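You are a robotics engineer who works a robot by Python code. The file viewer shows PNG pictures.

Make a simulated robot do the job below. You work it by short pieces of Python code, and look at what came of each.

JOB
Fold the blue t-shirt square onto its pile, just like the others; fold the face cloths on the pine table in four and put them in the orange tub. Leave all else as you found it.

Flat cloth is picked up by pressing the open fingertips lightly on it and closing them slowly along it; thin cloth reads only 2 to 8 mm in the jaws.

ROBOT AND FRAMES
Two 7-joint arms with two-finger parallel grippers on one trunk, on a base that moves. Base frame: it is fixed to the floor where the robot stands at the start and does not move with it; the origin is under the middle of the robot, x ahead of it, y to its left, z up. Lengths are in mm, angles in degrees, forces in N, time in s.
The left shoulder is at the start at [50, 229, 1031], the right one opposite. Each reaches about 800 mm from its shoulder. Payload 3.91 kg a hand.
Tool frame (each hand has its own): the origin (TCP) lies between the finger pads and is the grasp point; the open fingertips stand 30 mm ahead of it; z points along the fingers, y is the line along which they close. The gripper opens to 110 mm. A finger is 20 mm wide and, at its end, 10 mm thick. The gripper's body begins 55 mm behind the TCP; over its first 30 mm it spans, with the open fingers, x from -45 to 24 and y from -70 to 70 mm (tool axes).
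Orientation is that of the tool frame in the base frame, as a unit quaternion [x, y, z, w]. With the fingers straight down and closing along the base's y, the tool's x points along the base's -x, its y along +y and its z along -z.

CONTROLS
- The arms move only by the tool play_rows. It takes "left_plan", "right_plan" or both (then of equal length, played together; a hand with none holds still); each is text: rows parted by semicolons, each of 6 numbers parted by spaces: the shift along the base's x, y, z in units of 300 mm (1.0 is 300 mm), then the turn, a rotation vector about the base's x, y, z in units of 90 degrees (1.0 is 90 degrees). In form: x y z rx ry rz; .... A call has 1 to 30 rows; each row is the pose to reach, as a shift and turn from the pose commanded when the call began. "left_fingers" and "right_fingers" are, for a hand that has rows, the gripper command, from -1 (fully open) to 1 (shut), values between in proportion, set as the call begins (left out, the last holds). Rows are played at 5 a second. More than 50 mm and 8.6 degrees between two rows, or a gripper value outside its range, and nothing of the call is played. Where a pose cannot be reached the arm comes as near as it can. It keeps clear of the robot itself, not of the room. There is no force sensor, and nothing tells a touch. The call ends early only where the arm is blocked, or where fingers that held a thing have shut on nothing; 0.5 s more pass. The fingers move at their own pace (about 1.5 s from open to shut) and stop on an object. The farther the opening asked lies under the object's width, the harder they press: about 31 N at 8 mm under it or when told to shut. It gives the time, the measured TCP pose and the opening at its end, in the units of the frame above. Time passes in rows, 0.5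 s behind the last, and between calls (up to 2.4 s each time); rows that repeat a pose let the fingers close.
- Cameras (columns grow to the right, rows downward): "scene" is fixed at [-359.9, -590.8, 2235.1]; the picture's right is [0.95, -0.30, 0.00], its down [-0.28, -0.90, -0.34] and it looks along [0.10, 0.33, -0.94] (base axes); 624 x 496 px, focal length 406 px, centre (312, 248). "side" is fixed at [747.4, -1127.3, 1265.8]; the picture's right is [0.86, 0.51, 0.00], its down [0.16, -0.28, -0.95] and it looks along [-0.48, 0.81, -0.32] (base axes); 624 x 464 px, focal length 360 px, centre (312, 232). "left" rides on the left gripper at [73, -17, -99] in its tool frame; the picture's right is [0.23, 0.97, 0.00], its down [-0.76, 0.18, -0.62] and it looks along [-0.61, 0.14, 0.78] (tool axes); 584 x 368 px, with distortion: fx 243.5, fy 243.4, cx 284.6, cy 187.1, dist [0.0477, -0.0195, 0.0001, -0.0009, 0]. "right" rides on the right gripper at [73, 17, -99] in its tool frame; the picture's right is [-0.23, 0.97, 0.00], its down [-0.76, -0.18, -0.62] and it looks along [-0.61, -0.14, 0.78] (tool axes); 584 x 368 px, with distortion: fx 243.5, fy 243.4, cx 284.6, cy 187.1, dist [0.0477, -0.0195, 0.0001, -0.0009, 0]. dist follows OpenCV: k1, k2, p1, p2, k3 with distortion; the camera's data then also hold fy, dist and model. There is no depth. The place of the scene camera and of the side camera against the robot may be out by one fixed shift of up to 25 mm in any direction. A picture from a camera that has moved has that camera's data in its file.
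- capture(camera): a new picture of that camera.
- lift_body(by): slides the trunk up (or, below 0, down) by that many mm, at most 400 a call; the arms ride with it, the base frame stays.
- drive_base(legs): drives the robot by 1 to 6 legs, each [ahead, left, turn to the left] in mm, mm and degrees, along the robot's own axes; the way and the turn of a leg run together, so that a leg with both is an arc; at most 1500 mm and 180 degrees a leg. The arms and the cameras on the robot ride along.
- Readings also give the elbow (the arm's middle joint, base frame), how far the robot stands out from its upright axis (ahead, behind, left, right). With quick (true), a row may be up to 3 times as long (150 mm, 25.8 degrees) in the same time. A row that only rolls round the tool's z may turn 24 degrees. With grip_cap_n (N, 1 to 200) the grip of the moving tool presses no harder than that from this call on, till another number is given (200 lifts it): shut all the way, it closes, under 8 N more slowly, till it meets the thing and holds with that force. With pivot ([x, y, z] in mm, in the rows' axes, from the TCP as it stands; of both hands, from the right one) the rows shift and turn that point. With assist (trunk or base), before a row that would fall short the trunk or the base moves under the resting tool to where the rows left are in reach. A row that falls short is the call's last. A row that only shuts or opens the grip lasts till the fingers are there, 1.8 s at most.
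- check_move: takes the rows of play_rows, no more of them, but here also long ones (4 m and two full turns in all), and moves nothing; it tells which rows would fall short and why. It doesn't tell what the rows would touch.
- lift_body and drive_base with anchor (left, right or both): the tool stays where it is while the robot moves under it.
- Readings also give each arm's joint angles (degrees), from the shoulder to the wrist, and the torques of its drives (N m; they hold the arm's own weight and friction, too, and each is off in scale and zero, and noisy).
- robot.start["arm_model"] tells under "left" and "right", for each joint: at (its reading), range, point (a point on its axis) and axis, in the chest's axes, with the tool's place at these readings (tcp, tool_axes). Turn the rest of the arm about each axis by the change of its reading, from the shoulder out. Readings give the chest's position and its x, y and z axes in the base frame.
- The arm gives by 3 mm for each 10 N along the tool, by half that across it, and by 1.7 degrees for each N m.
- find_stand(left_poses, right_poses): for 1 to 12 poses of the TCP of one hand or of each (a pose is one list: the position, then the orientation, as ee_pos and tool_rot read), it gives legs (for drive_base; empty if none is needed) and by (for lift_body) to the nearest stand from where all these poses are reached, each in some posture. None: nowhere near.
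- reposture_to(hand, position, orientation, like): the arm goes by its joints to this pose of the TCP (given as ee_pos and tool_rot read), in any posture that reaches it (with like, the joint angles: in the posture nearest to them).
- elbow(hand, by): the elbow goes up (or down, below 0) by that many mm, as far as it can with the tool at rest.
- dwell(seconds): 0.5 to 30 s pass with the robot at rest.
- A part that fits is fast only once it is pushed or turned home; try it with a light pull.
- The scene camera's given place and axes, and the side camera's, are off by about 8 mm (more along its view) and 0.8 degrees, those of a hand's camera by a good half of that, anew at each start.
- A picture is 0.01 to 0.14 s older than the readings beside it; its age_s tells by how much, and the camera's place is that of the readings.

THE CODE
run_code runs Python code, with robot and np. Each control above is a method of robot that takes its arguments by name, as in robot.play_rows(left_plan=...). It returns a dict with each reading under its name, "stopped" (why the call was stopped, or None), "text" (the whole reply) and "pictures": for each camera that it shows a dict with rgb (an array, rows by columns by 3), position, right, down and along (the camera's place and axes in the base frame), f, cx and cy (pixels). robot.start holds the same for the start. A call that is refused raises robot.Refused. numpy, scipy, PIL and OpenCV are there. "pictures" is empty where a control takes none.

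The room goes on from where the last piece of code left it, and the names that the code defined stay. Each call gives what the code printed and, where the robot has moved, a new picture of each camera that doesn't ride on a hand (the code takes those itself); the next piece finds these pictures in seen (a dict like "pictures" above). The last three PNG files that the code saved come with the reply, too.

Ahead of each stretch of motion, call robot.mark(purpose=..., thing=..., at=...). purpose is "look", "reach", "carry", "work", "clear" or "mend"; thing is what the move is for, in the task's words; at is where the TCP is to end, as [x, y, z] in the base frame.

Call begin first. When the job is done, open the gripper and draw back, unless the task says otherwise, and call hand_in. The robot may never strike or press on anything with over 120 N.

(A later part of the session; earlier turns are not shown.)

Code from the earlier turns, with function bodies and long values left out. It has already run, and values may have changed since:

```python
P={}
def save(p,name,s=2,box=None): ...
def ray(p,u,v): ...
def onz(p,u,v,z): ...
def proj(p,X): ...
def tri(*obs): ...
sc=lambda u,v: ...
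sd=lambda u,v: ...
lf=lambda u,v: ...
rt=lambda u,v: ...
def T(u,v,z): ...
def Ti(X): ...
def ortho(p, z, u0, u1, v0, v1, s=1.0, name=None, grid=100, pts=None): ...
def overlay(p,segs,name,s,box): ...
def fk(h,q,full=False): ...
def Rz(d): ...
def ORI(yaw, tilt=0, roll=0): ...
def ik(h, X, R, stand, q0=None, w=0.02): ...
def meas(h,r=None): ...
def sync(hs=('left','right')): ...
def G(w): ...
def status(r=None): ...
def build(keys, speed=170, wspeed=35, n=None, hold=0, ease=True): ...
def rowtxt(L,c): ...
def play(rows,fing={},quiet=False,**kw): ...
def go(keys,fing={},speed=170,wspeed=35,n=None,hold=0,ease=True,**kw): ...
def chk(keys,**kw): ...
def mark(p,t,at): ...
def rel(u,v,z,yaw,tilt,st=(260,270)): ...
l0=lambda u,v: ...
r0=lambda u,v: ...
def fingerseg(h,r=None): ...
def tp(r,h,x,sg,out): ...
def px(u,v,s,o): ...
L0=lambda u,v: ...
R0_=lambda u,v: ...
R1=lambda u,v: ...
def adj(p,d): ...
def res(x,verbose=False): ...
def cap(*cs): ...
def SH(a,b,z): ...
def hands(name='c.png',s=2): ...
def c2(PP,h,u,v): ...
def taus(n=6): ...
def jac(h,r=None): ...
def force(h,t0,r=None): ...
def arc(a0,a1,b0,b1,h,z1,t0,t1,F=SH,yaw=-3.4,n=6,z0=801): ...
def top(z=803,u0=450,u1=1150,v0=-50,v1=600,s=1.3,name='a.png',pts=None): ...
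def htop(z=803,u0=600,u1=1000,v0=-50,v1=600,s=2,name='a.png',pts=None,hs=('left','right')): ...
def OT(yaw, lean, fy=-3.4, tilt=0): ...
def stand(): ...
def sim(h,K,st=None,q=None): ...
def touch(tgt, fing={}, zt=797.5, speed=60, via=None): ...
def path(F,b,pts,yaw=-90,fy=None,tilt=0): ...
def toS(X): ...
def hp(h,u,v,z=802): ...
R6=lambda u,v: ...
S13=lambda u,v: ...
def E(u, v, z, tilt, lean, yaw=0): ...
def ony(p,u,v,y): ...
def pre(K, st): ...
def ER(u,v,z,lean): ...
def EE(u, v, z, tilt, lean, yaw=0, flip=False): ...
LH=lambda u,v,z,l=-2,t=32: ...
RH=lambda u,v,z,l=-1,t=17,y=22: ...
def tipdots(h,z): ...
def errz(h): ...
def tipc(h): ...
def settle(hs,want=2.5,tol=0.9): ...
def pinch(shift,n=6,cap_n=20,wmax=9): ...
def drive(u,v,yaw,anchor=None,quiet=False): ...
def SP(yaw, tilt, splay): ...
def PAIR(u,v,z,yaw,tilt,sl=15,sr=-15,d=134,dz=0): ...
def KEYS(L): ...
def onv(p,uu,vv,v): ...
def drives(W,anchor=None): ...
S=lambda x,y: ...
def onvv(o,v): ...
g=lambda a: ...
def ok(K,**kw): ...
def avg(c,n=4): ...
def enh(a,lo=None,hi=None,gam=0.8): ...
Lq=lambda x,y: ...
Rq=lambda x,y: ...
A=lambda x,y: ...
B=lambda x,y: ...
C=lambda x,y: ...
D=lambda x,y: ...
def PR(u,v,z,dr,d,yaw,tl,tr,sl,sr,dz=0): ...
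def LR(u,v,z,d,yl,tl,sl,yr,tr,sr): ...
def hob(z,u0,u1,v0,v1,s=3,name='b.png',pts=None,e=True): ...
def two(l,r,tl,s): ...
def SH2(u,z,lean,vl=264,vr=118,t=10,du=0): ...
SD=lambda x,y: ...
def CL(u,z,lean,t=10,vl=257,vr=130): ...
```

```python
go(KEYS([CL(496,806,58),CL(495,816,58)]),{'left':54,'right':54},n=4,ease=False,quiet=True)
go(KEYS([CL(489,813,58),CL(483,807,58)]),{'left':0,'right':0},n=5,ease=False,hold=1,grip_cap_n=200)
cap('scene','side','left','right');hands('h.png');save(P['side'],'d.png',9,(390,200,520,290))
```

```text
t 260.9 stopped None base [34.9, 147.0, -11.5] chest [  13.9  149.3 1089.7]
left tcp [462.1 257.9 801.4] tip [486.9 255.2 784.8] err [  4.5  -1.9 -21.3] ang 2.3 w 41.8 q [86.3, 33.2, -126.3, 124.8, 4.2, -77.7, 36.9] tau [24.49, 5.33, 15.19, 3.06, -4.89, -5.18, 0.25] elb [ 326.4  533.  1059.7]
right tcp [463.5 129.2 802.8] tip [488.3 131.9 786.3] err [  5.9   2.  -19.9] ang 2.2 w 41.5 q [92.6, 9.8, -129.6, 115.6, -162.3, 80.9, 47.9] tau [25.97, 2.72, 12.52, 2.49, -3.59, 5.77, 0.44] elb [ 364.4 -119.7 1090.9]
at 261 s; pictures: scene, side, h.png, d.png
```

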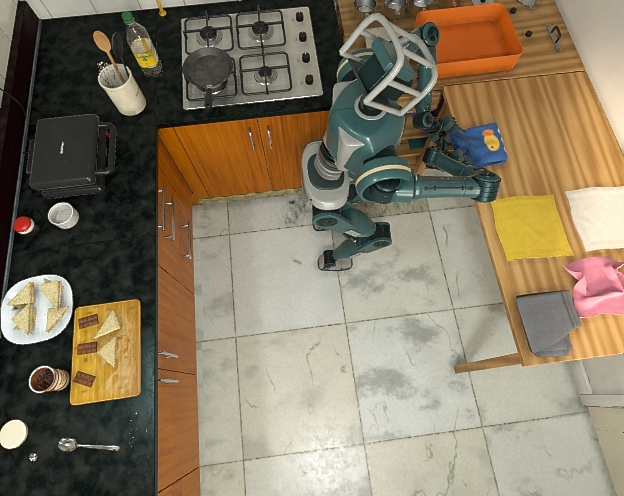

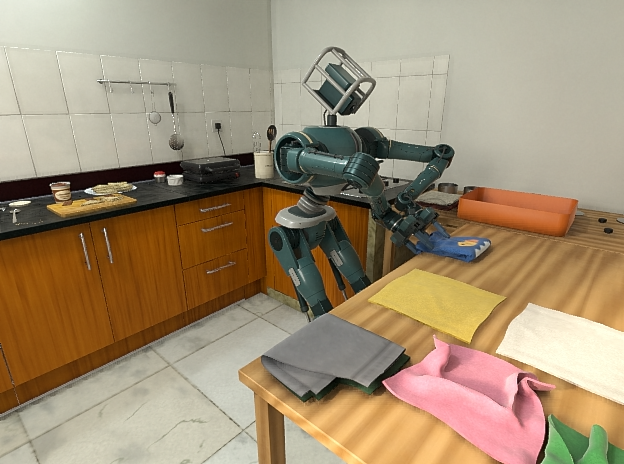

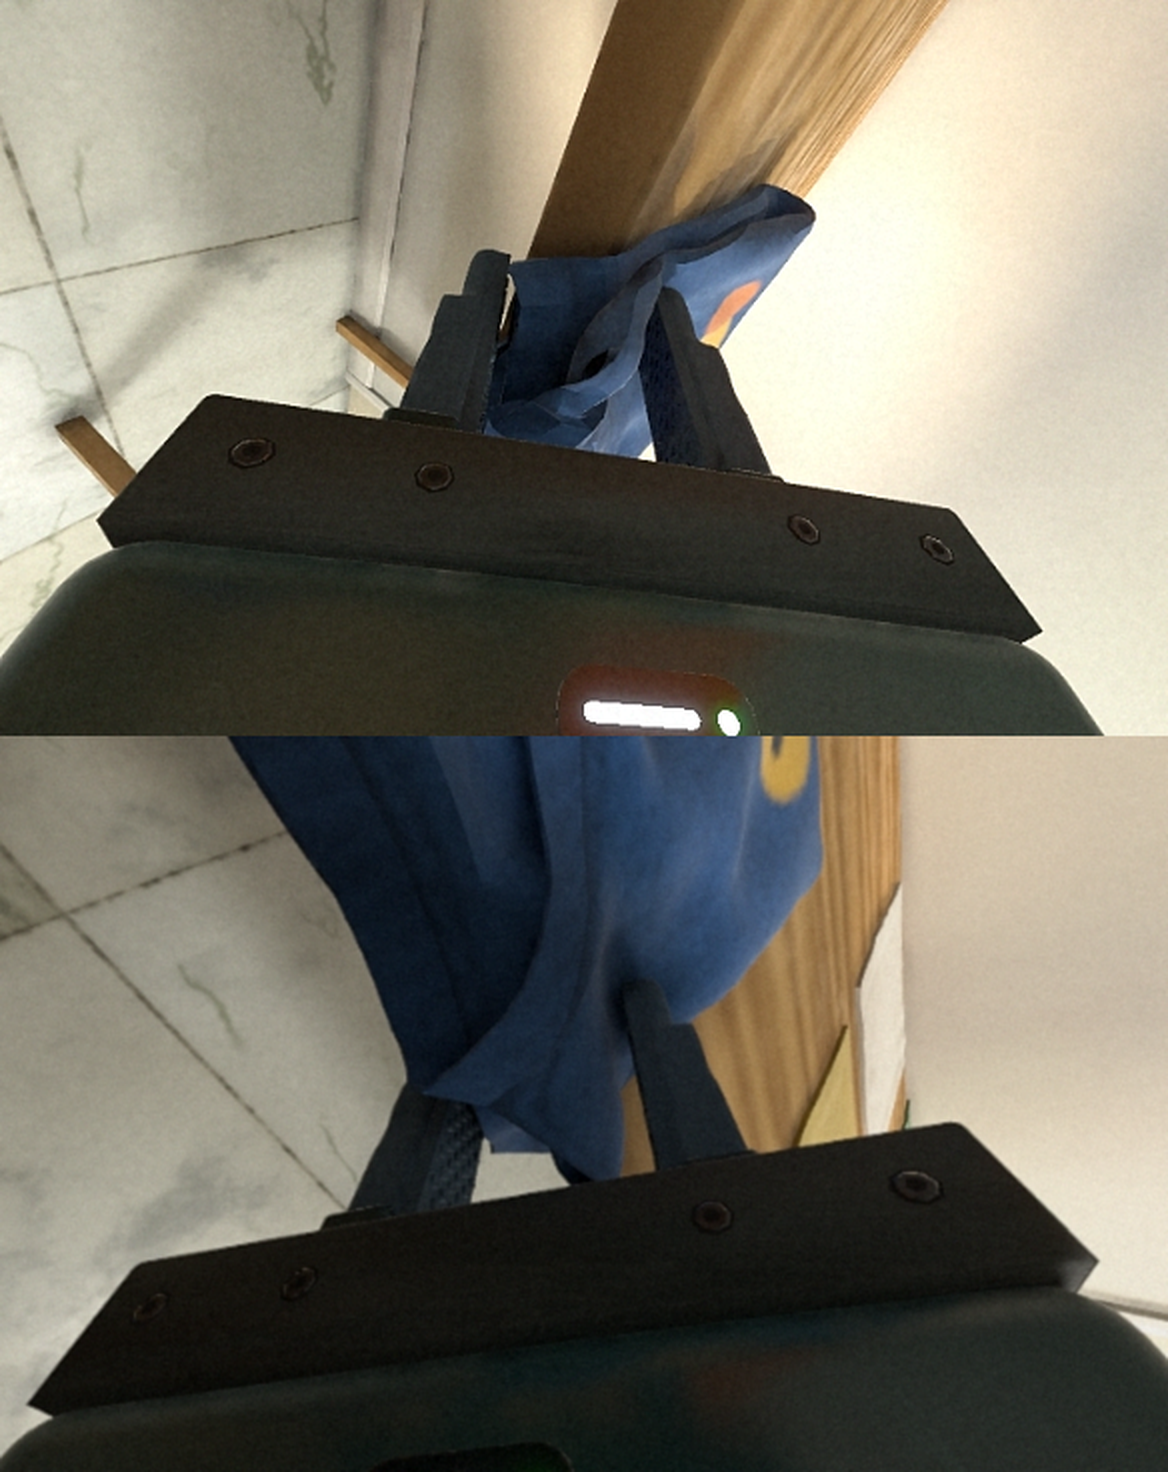

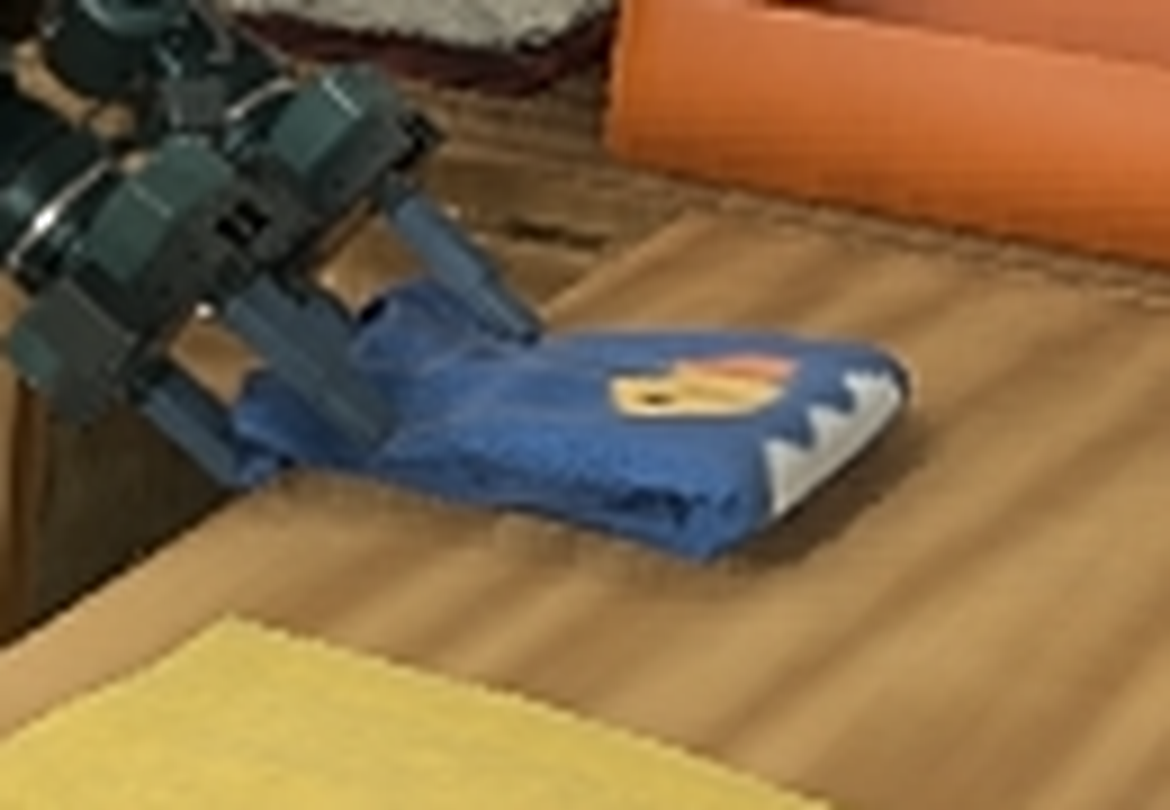

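```python
mark('mend','blue t-shirt',T(469,193,804))
go(KEYS([CL(486,783,58)]),{'left':50,'right':50},n=3,ease=False,hold=1)
go(KEYS([CL(468,782,58)]),n=3,ease=False)
cap('scene','side','left','right');hands('h.png');save(P['side'],'d.png',9,(390,200,520,290))
```

```text
t 261.8 stopped None base [34.8, 147.0, -11.5] chest [   6.9  148.9 1089.3]
left tcp [460.4 260.  798.6] tip [485.9 257.3 782.9] err [-0.1  0.3 -0.1] ang 0.1 w 50.0 q [84.5, 33.6, -126.7, 123.6, 0.7, -77.7, 38.7] tau [10.06, 0.45, 4.52, 1.22, -0.49, -0.35, -0.2] elb [ 324.   534.5 1051.9]
right tcp [459.6 127.5 799.7] tip [485.1 130.4 784.2] err [-1.   0.3  1. ] ang 0.4 w 48.6 q [93.1, 7.8, -132.8, 114.8, -164.1, 81.3, 52.9] tau [10.49, -0.47, 3.0, 1.52, 0.07, 0.23, 0.14] elb [ 365.5 -109.3 1092. ]
t 262.9 stopped None base [34.8, 147.0, -11.5] chest [   6.9  148.8 1090. ]
left tcp [442.3 260.  798.4] tip [467.8 257.2 782.8] err [-0.2  0.2  0.7] ang 0.1 w 50.0 q [81.2, 35.0, -124.9, 126.3, -1.6, -80.9, 36.9] tau [9.26, 1.16, 4.44, 1.29, -0.39, -0.18, -0.24] elb [ 317.7  540.6 1038. ]
right tcp [443.8 127.4 799.4] tip [469.4 130.3 784. ] err [1.3 0.2 1.7] ang 0.5 w 49.0 q [92.8, 6.7, -133.5, 117.0, -164.3, 84.4, 54.7] tau [9.0, -1.6, 2.99, 1.72, 0.27, -0.04, 0.15] elb [ 365.6 -104.4 1090.9]
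at 263 s; pictures: scene, side, h.png, d.png
```

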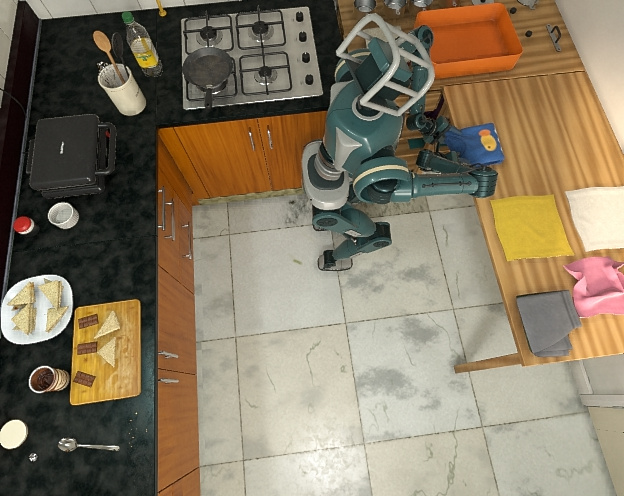

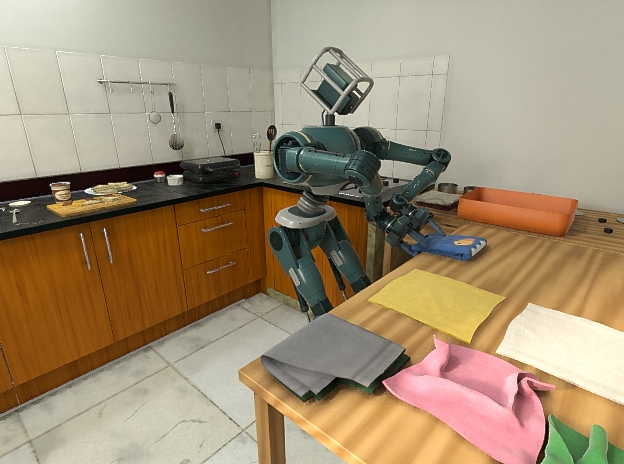

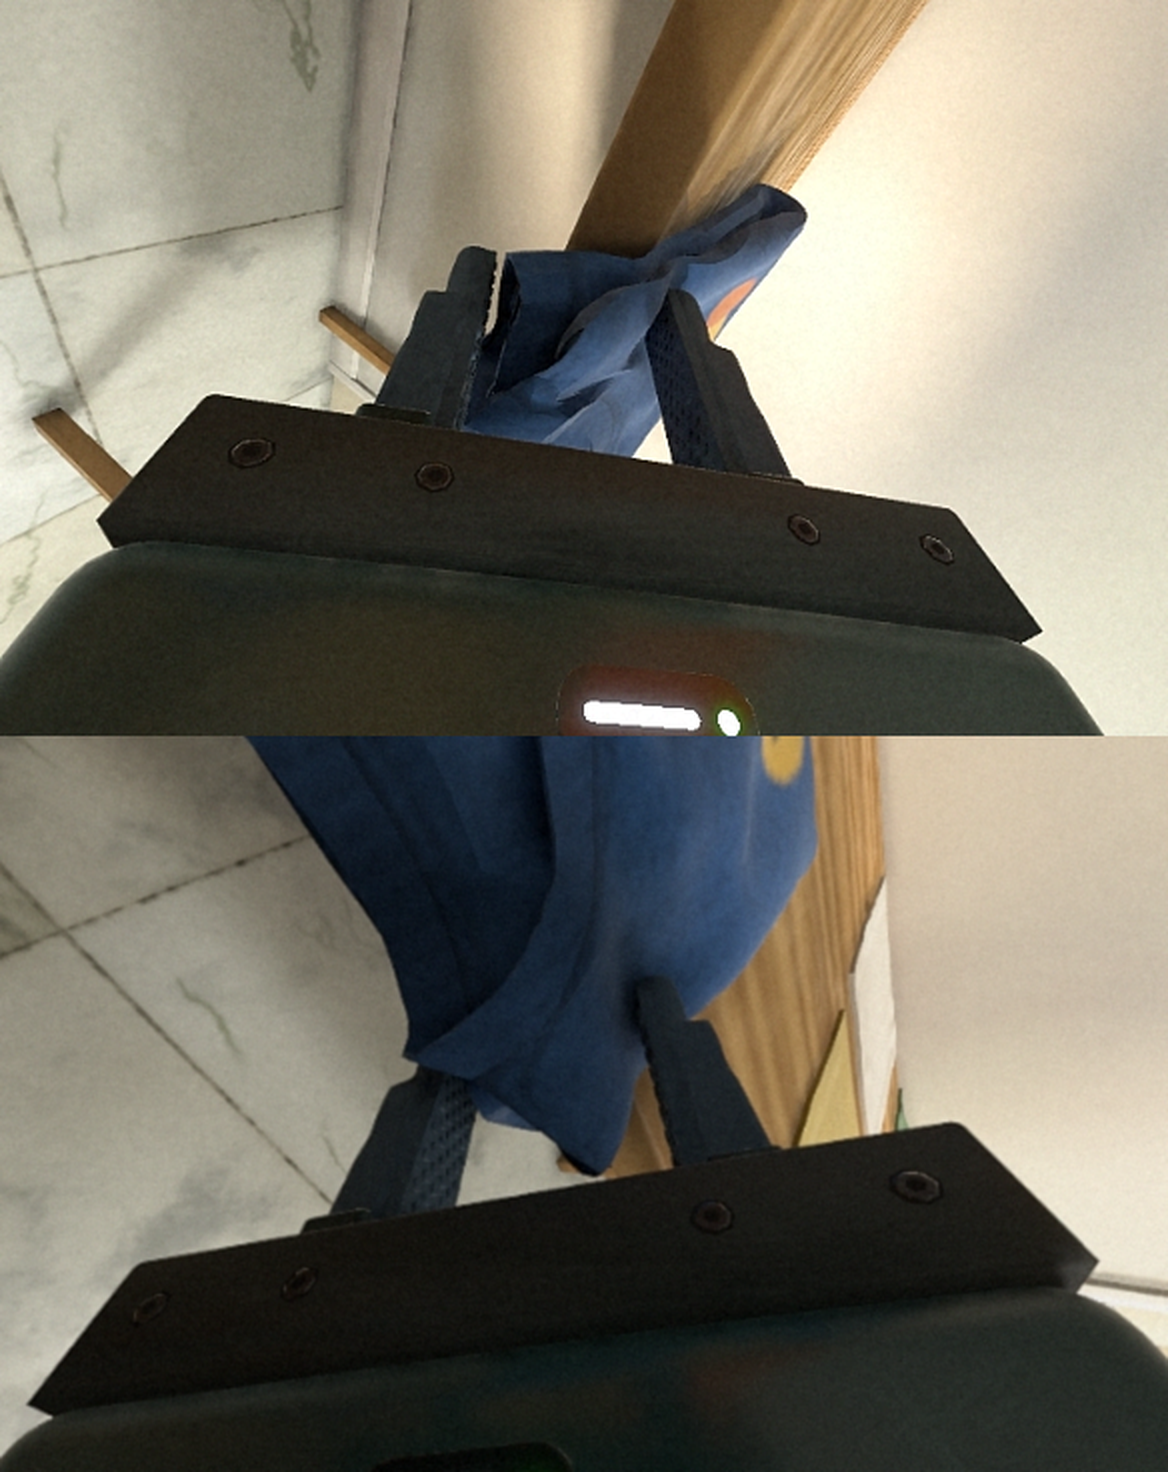

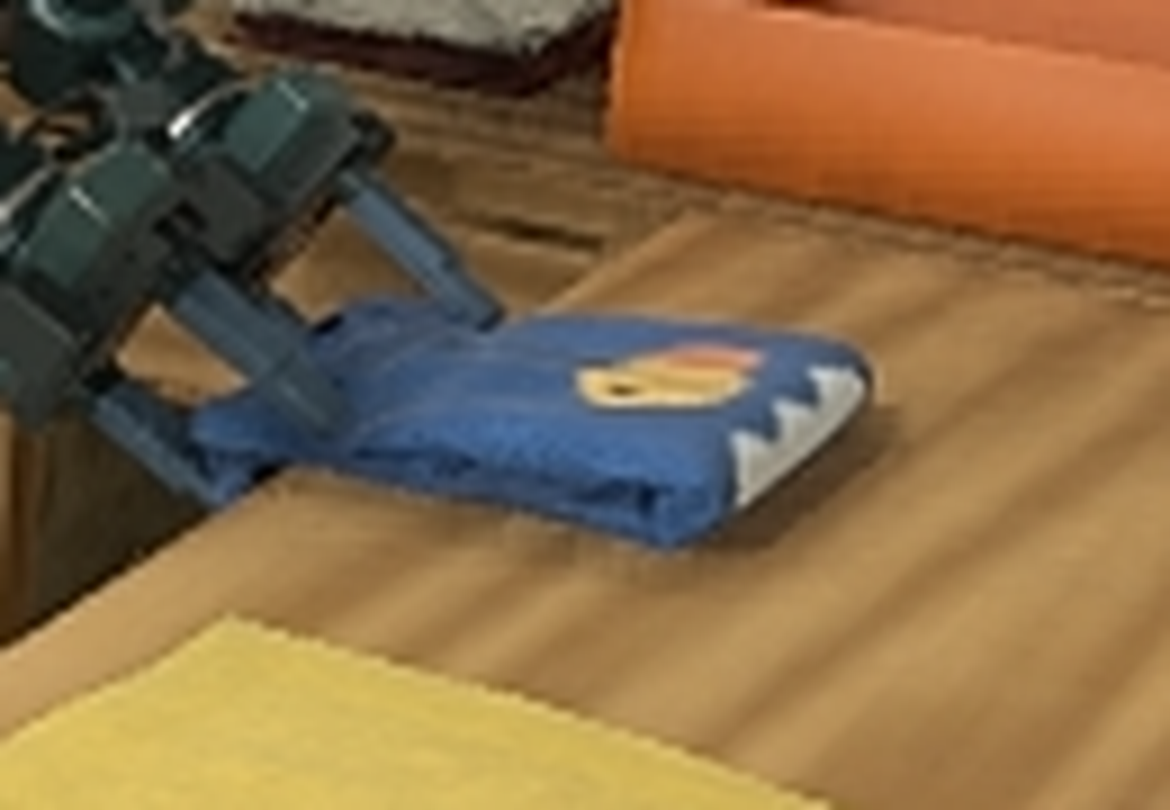

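```python
print('L hem corner',[onv(*c2(P,'left',507,253),v) for v in(276,281,286)])
print('L shoulder',[onv(*c2(P,'left',560,350),v) for v in(270,280)],'collar tip',[onv(*c2(P,'left',470,425),v) for v in(250,260)])
print('R hem',[onv(*c2(P,'right',485,1122),v) for v in(110,118)],'R sh',[onv(*c2(P,'right',598,1175),v) for v in(103,110)])
print('R hem side',onv(*SD(215,500),112))
# table edge lines seen by the left camera
print('top edge',Ti(hp('left',668,225,798)),Ti(hp('left',770,20,798)),'bottom edge',[(z,Ti(hp('left',568,245,z))[0],Ti(hp('left',668,5,z))[0]) for z in(763,768,773)])
print([[Ti(meas(h)[0]+meas(h)[1]@np.array([0,s*25,30])) for s in(-1,1)] for h in('left','right')])
```

```text
L hem corner [array([439., 276., 772.]), array([432., 281., 776.]), array([424., 286., 780.])]
L shoulder [array([430., 270., 797.]), array([418., 280., 801.])] collar tip [array([413., 250., 792.]), array([405., 260., 795.])]
R hem [array([450., 110., 756.]), array([442., 118., 769.])] R sh [array([441., 103., 804.]), array([435., 110., 810.])]
R hem side [448. 112. 772.]
top edge [459.5 295.7 798. ] [447.7 336.4 798. ] bottom edge [(763, np.float64(494.5), np.float64(491.3)), (768, np.float64(481.9), np.float64(479.1)), (773, np.float64(469.4), np.float64(466.8))]
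[[array([454.5, 253.5, 761.9]), array([481. , 260.9, 803.7])], [array([456.4, 134. , 763. ]), array([482.5, 126.5, 805. ])]]
at 263 s; pictures: none, as the robot has not moved
```

```python
go(KEYS([CL(470,791,58),CL(473,798,58),CL(487,788,58)]),{'left':84,'right':84},n=5,ease=False,quiet=True)
go(KEYS([CL(478,800,58),CL(472,810,58)]),{'left':62,'right':62},n=3,ease=False)
cap('left','right');hands('a.png')
if max(abs(errz(h)) for h in('left','right'))<3:
    go(KEYS([CL(467,812,58),CL(465,809,58)]),{'left':0,'right':0},n=4,ease=False,hold=1)
cap('scene','side','left','right');hands('h.png');save(P['side'],'d.png',9,(390,200,520,290))
```

```text
t 265.6 stopped None base [34.8, 147.0, -11.5] chest [   7.5  148.8 1089.7]
left tcp [446.4 260.1 826. ] tip [471.8 257.3 810.4] err [-0.2  0.4  0.3] ang 0.3 w 62.2 q [84.9, 36.5, -122.9, 129.4, 2.6, -81.1, 34.7] tau [10.78, 1.23, 5.4, 1.38, -0.67, -0.56, -0.28] elb [ 316.4  546.5 1056.1]
right tcp [446.8 127.5 825.3] tip [472.2 130.3 809.6] err [ 0.2  0.3 -0.4] ang 0.3 w 62.6 q [96.2, 8.6, -130.5, 119.8, -161.0, 83.9, 52.2] tau [12.27, -1.21, 4.16, 1.09, -0.51, 0.75, -0.02] elb [ 364.3 -113.8 1110. ]
t 266.9 stopped None base [34.9, 147.0, -11.5] chest [   7.3  148.7 1089.8]
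left tcp [439.5 259.6 824.8] tip [465.  256.8 809.2] err [-0.  -0.1  0.1] ang 0.3 w 7.5 q [84.1, 36.3, -123.0, 130.2, 1.7, -82.5, 34.9] tau [9.49, 0.31, 4.39, 1.64, -0.58, -0.48, -0.21] elb [ 316.5  546.4 1052.1]
right tcp [439.8 127.2 824.7] tip [465.2 130.  809. ] err [ 0.3 -0.1  0. ] ang 0.2 w 7.5 q [95.8, 8.4, -130.6, 120.8, -161.2, 85.3, 52.7] tau [10.79, -0.75, 3.57, 1.15, -0.39, 0.7, 0.2] elb [ 365.3 -112.5 1108.2]
at 267 s; pictures: scene, side, a.png, h.png, d.png
```

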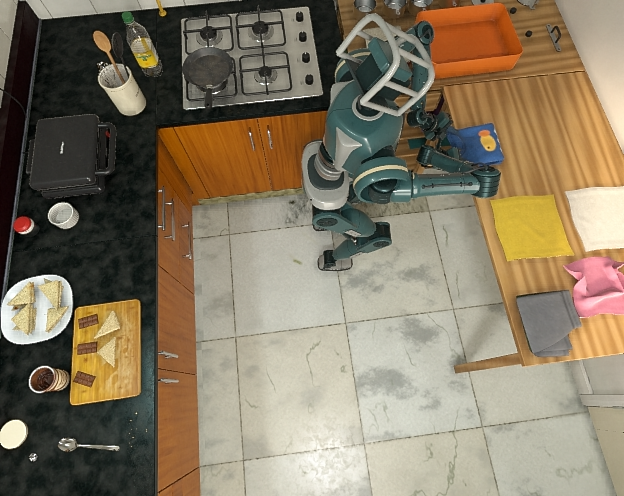

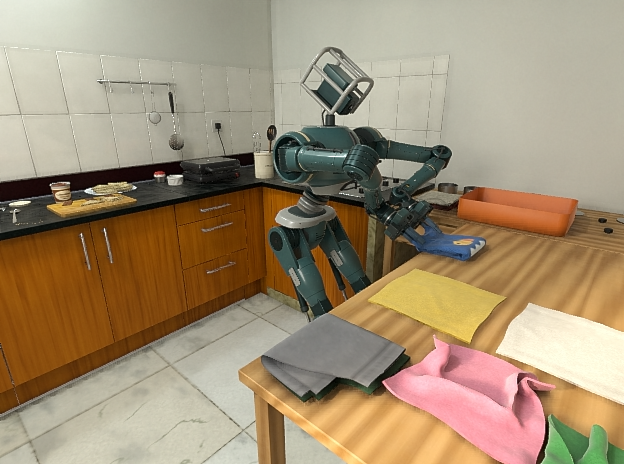

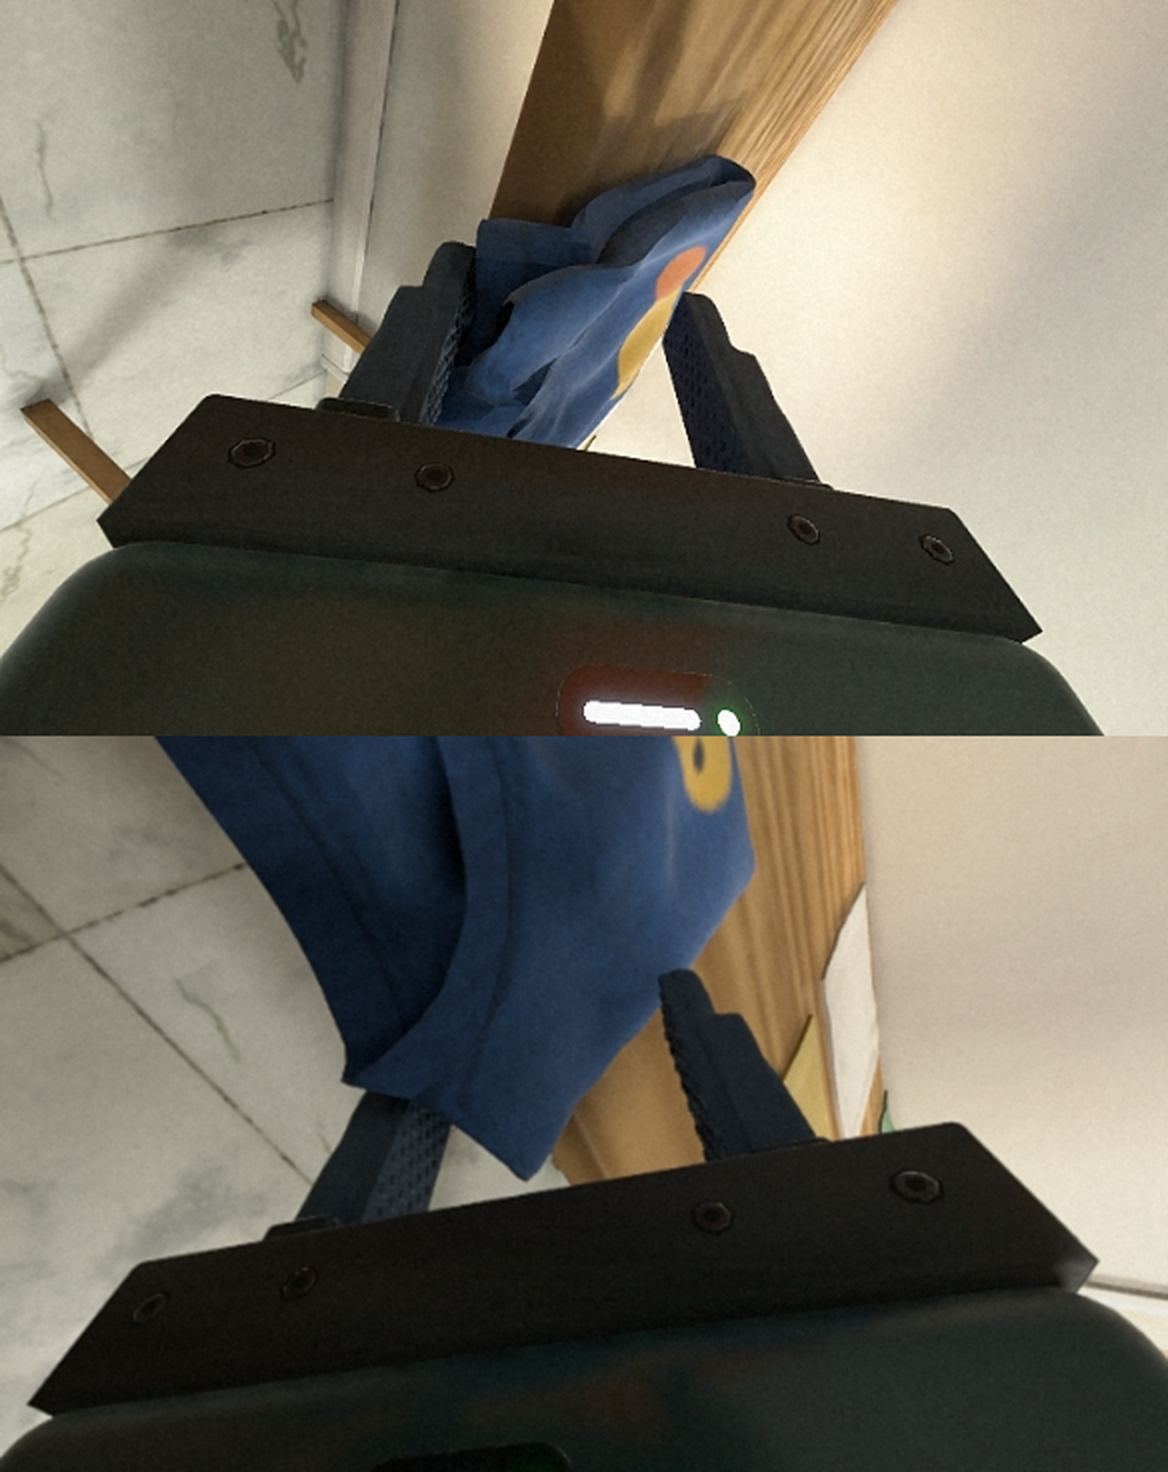

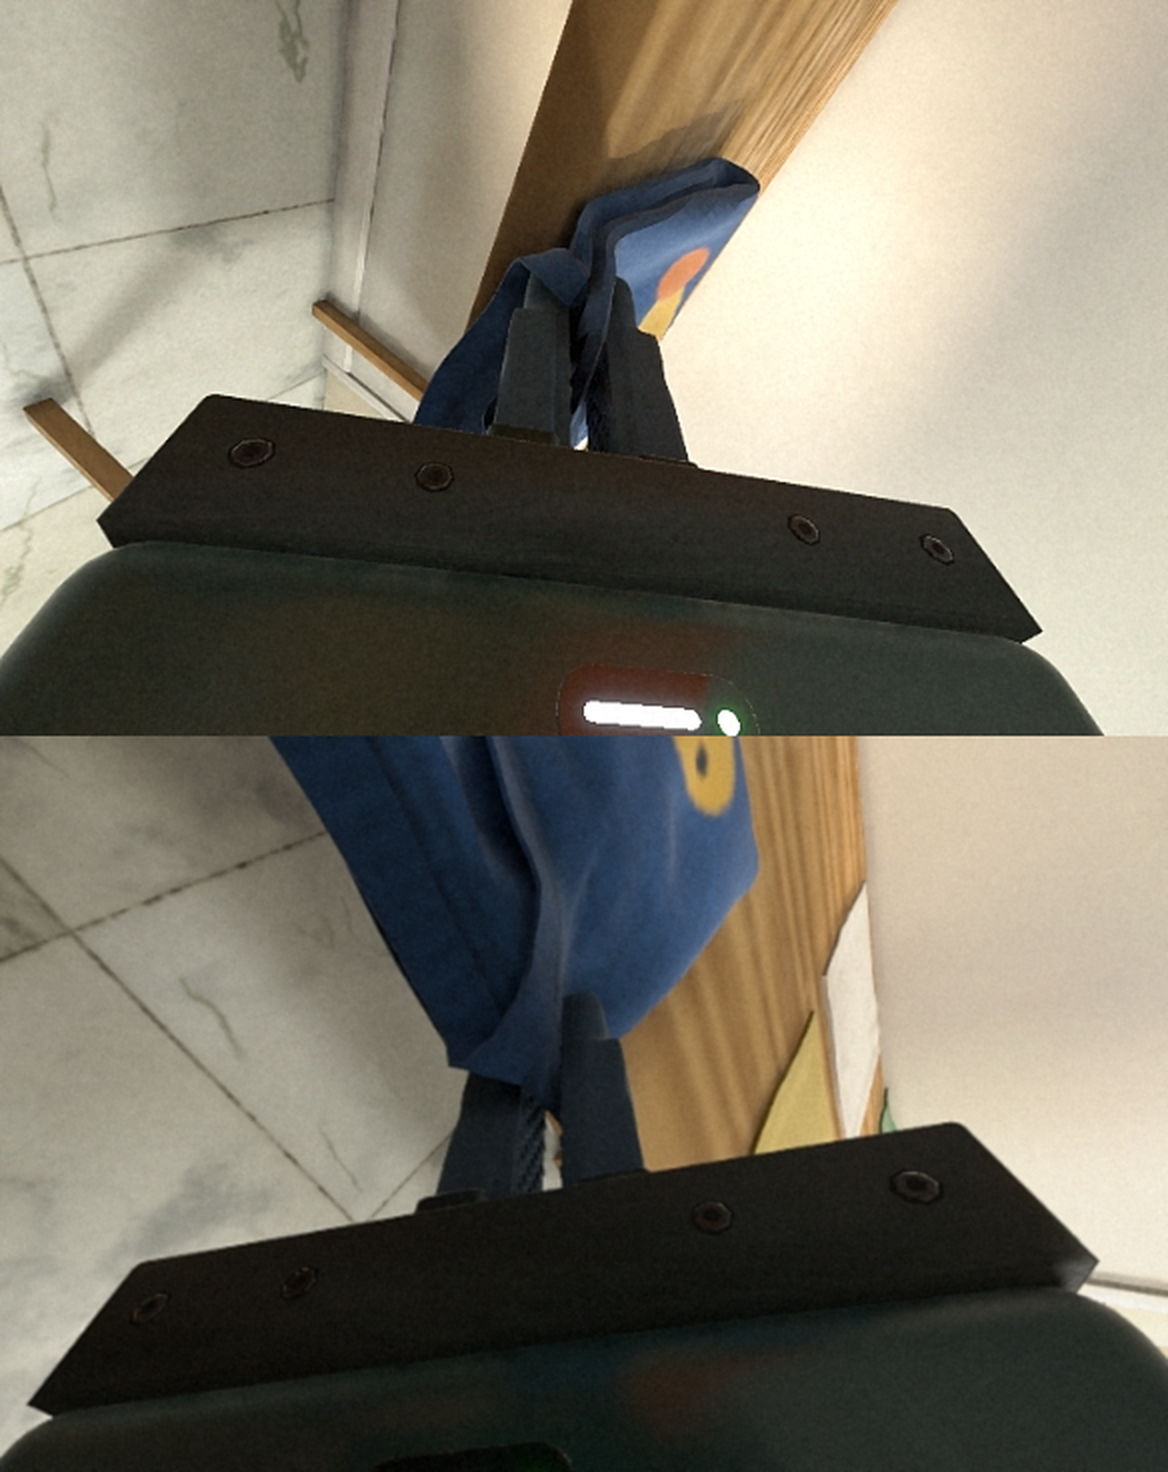

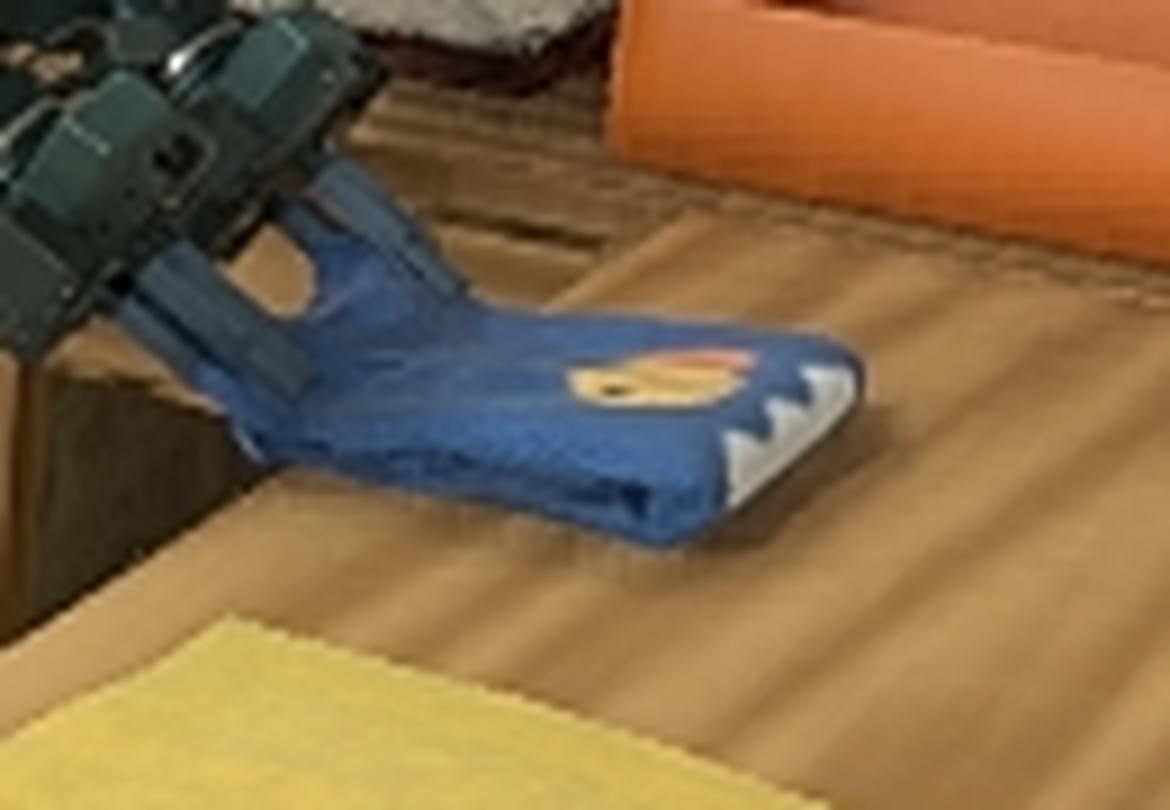

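```python
mark('carry','blue t-shirt',T(510,193,960))
K=KEYS([CL(475,850,56),CL(495,905,53),CL(510,965,50)])
if ok(K): go(K,speed=110)
cap('scene','side','left','right');hands('h.png');save(P['side'],'d.png',7,(380,150,530,290))
```

```text
every row is in reach
t 269.4 stopped None base [34.8, 147.0, -11.5] chest [   7.2  148.8 1088.9]
left tcp [487.3 260.2 984.3] tip [510.3 256.9 965.3] err [ 0.3 -0.2  0.3] ang 0.2 w 7.5 q [108.9, 42.4, -106.8, 128.8, 46.5, -71.7, 13.0] tau [10.48, -0.51, 6.1, -1.83, -0.79, -0.25, -0.21] elb [ 290.5  571.1 1162.1]
right tcp [486.9 127.2 984.2] tip [510.  130.7 965.3] err [-0.2  0.6  0.2] ang 0.4 w 7.5 q [119.1, 19.5, -115.6, 119.9, -127.8, 67.9, 28.8] tau [11.88, 0.72, 4.74, -1.5, -0.62, 0.42, 0.06] elb [ 321.  -167.8 1227. ]
at 270 s; pictures: scene, side, h.png, d.png
```

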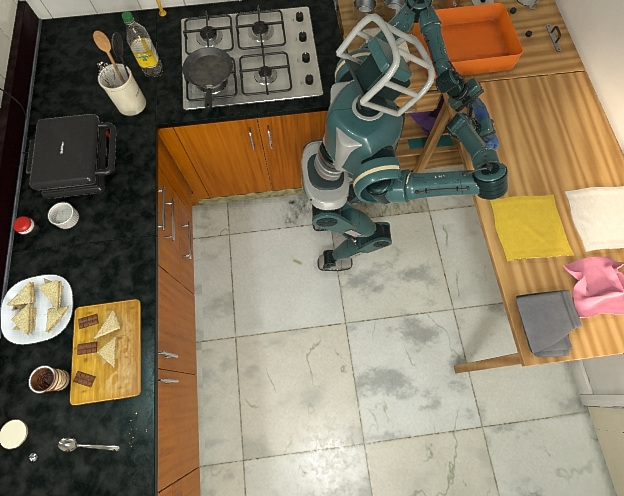

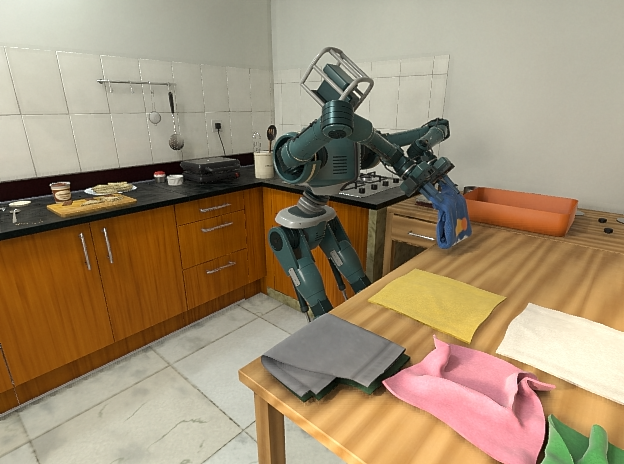

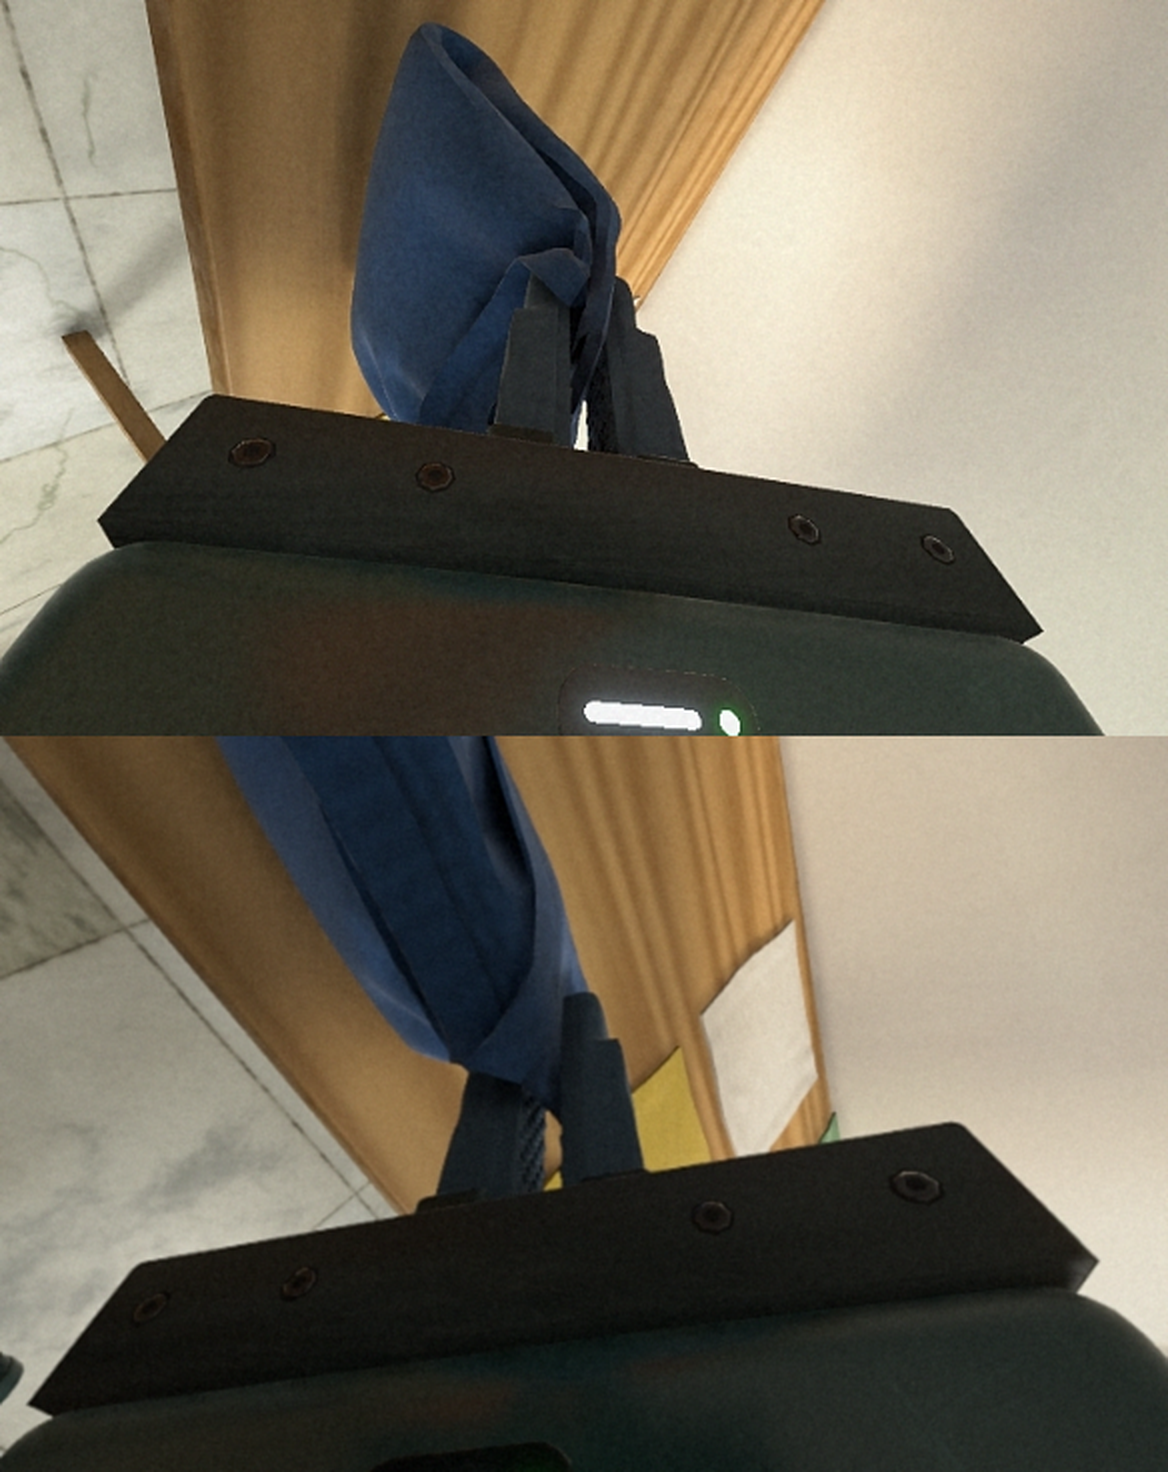

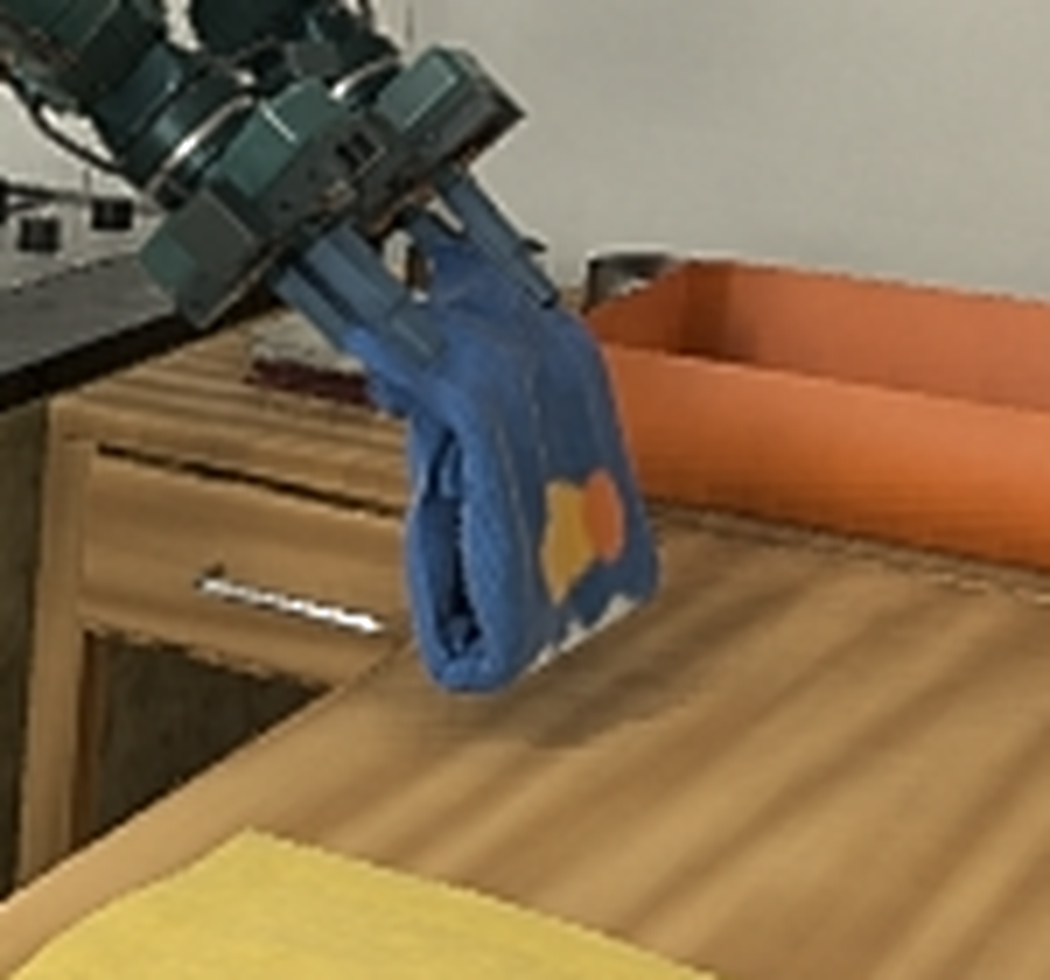

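```python
K=KEYS([CL(515,1090,46,vl=232,vr=105)])
mark('carry','blue t-shirt',T(245,605,1090))
if ok(K):
    go(K,speed=170,quiet=True)
    drives([(195,78,42),(228,100,87)])
cap('scene','side','left','right');hands('h.png');save(P['scene'],'s.png',7,(330,0,480,110))
```

```text
every row is in reach
t 276.2 stopped None base [248.0, 48.3, 75.5] chest [ 233.4   97.9 1089. ]
left tcp [ 174.4  588.4 1110.7] tip [ 179.3  609.7 1090.1] err [0. 0. 0.] ang 0.0 w 7.5 q [121.9, 37.4, -95.6, 116.3, 74.5, -75.7, -2.3] tau [11.22, -0.14, 5.98, -3.43, -0.67, 0.05, -0.11] elb [-150.7  392.7 1224.1]
right tcp [ 307.9  580.3 1110.7] tip [ 305.5  602.  1090.1] err [0. 0. 0.] ang 0.0 w 7.5 q [131.7, 27.5, -106.4, 112.4, -100.7, 67.4, 3.9] tau [11.24, -0.71, 4.9, -2.74, -0.52, -0.01, -0.1] elb [ 603.8  341.7 1274.2]
base [234.2  94.7   0. ] 86.5 None
at 277 s; pictures: scene, side, h.png, s.png
```

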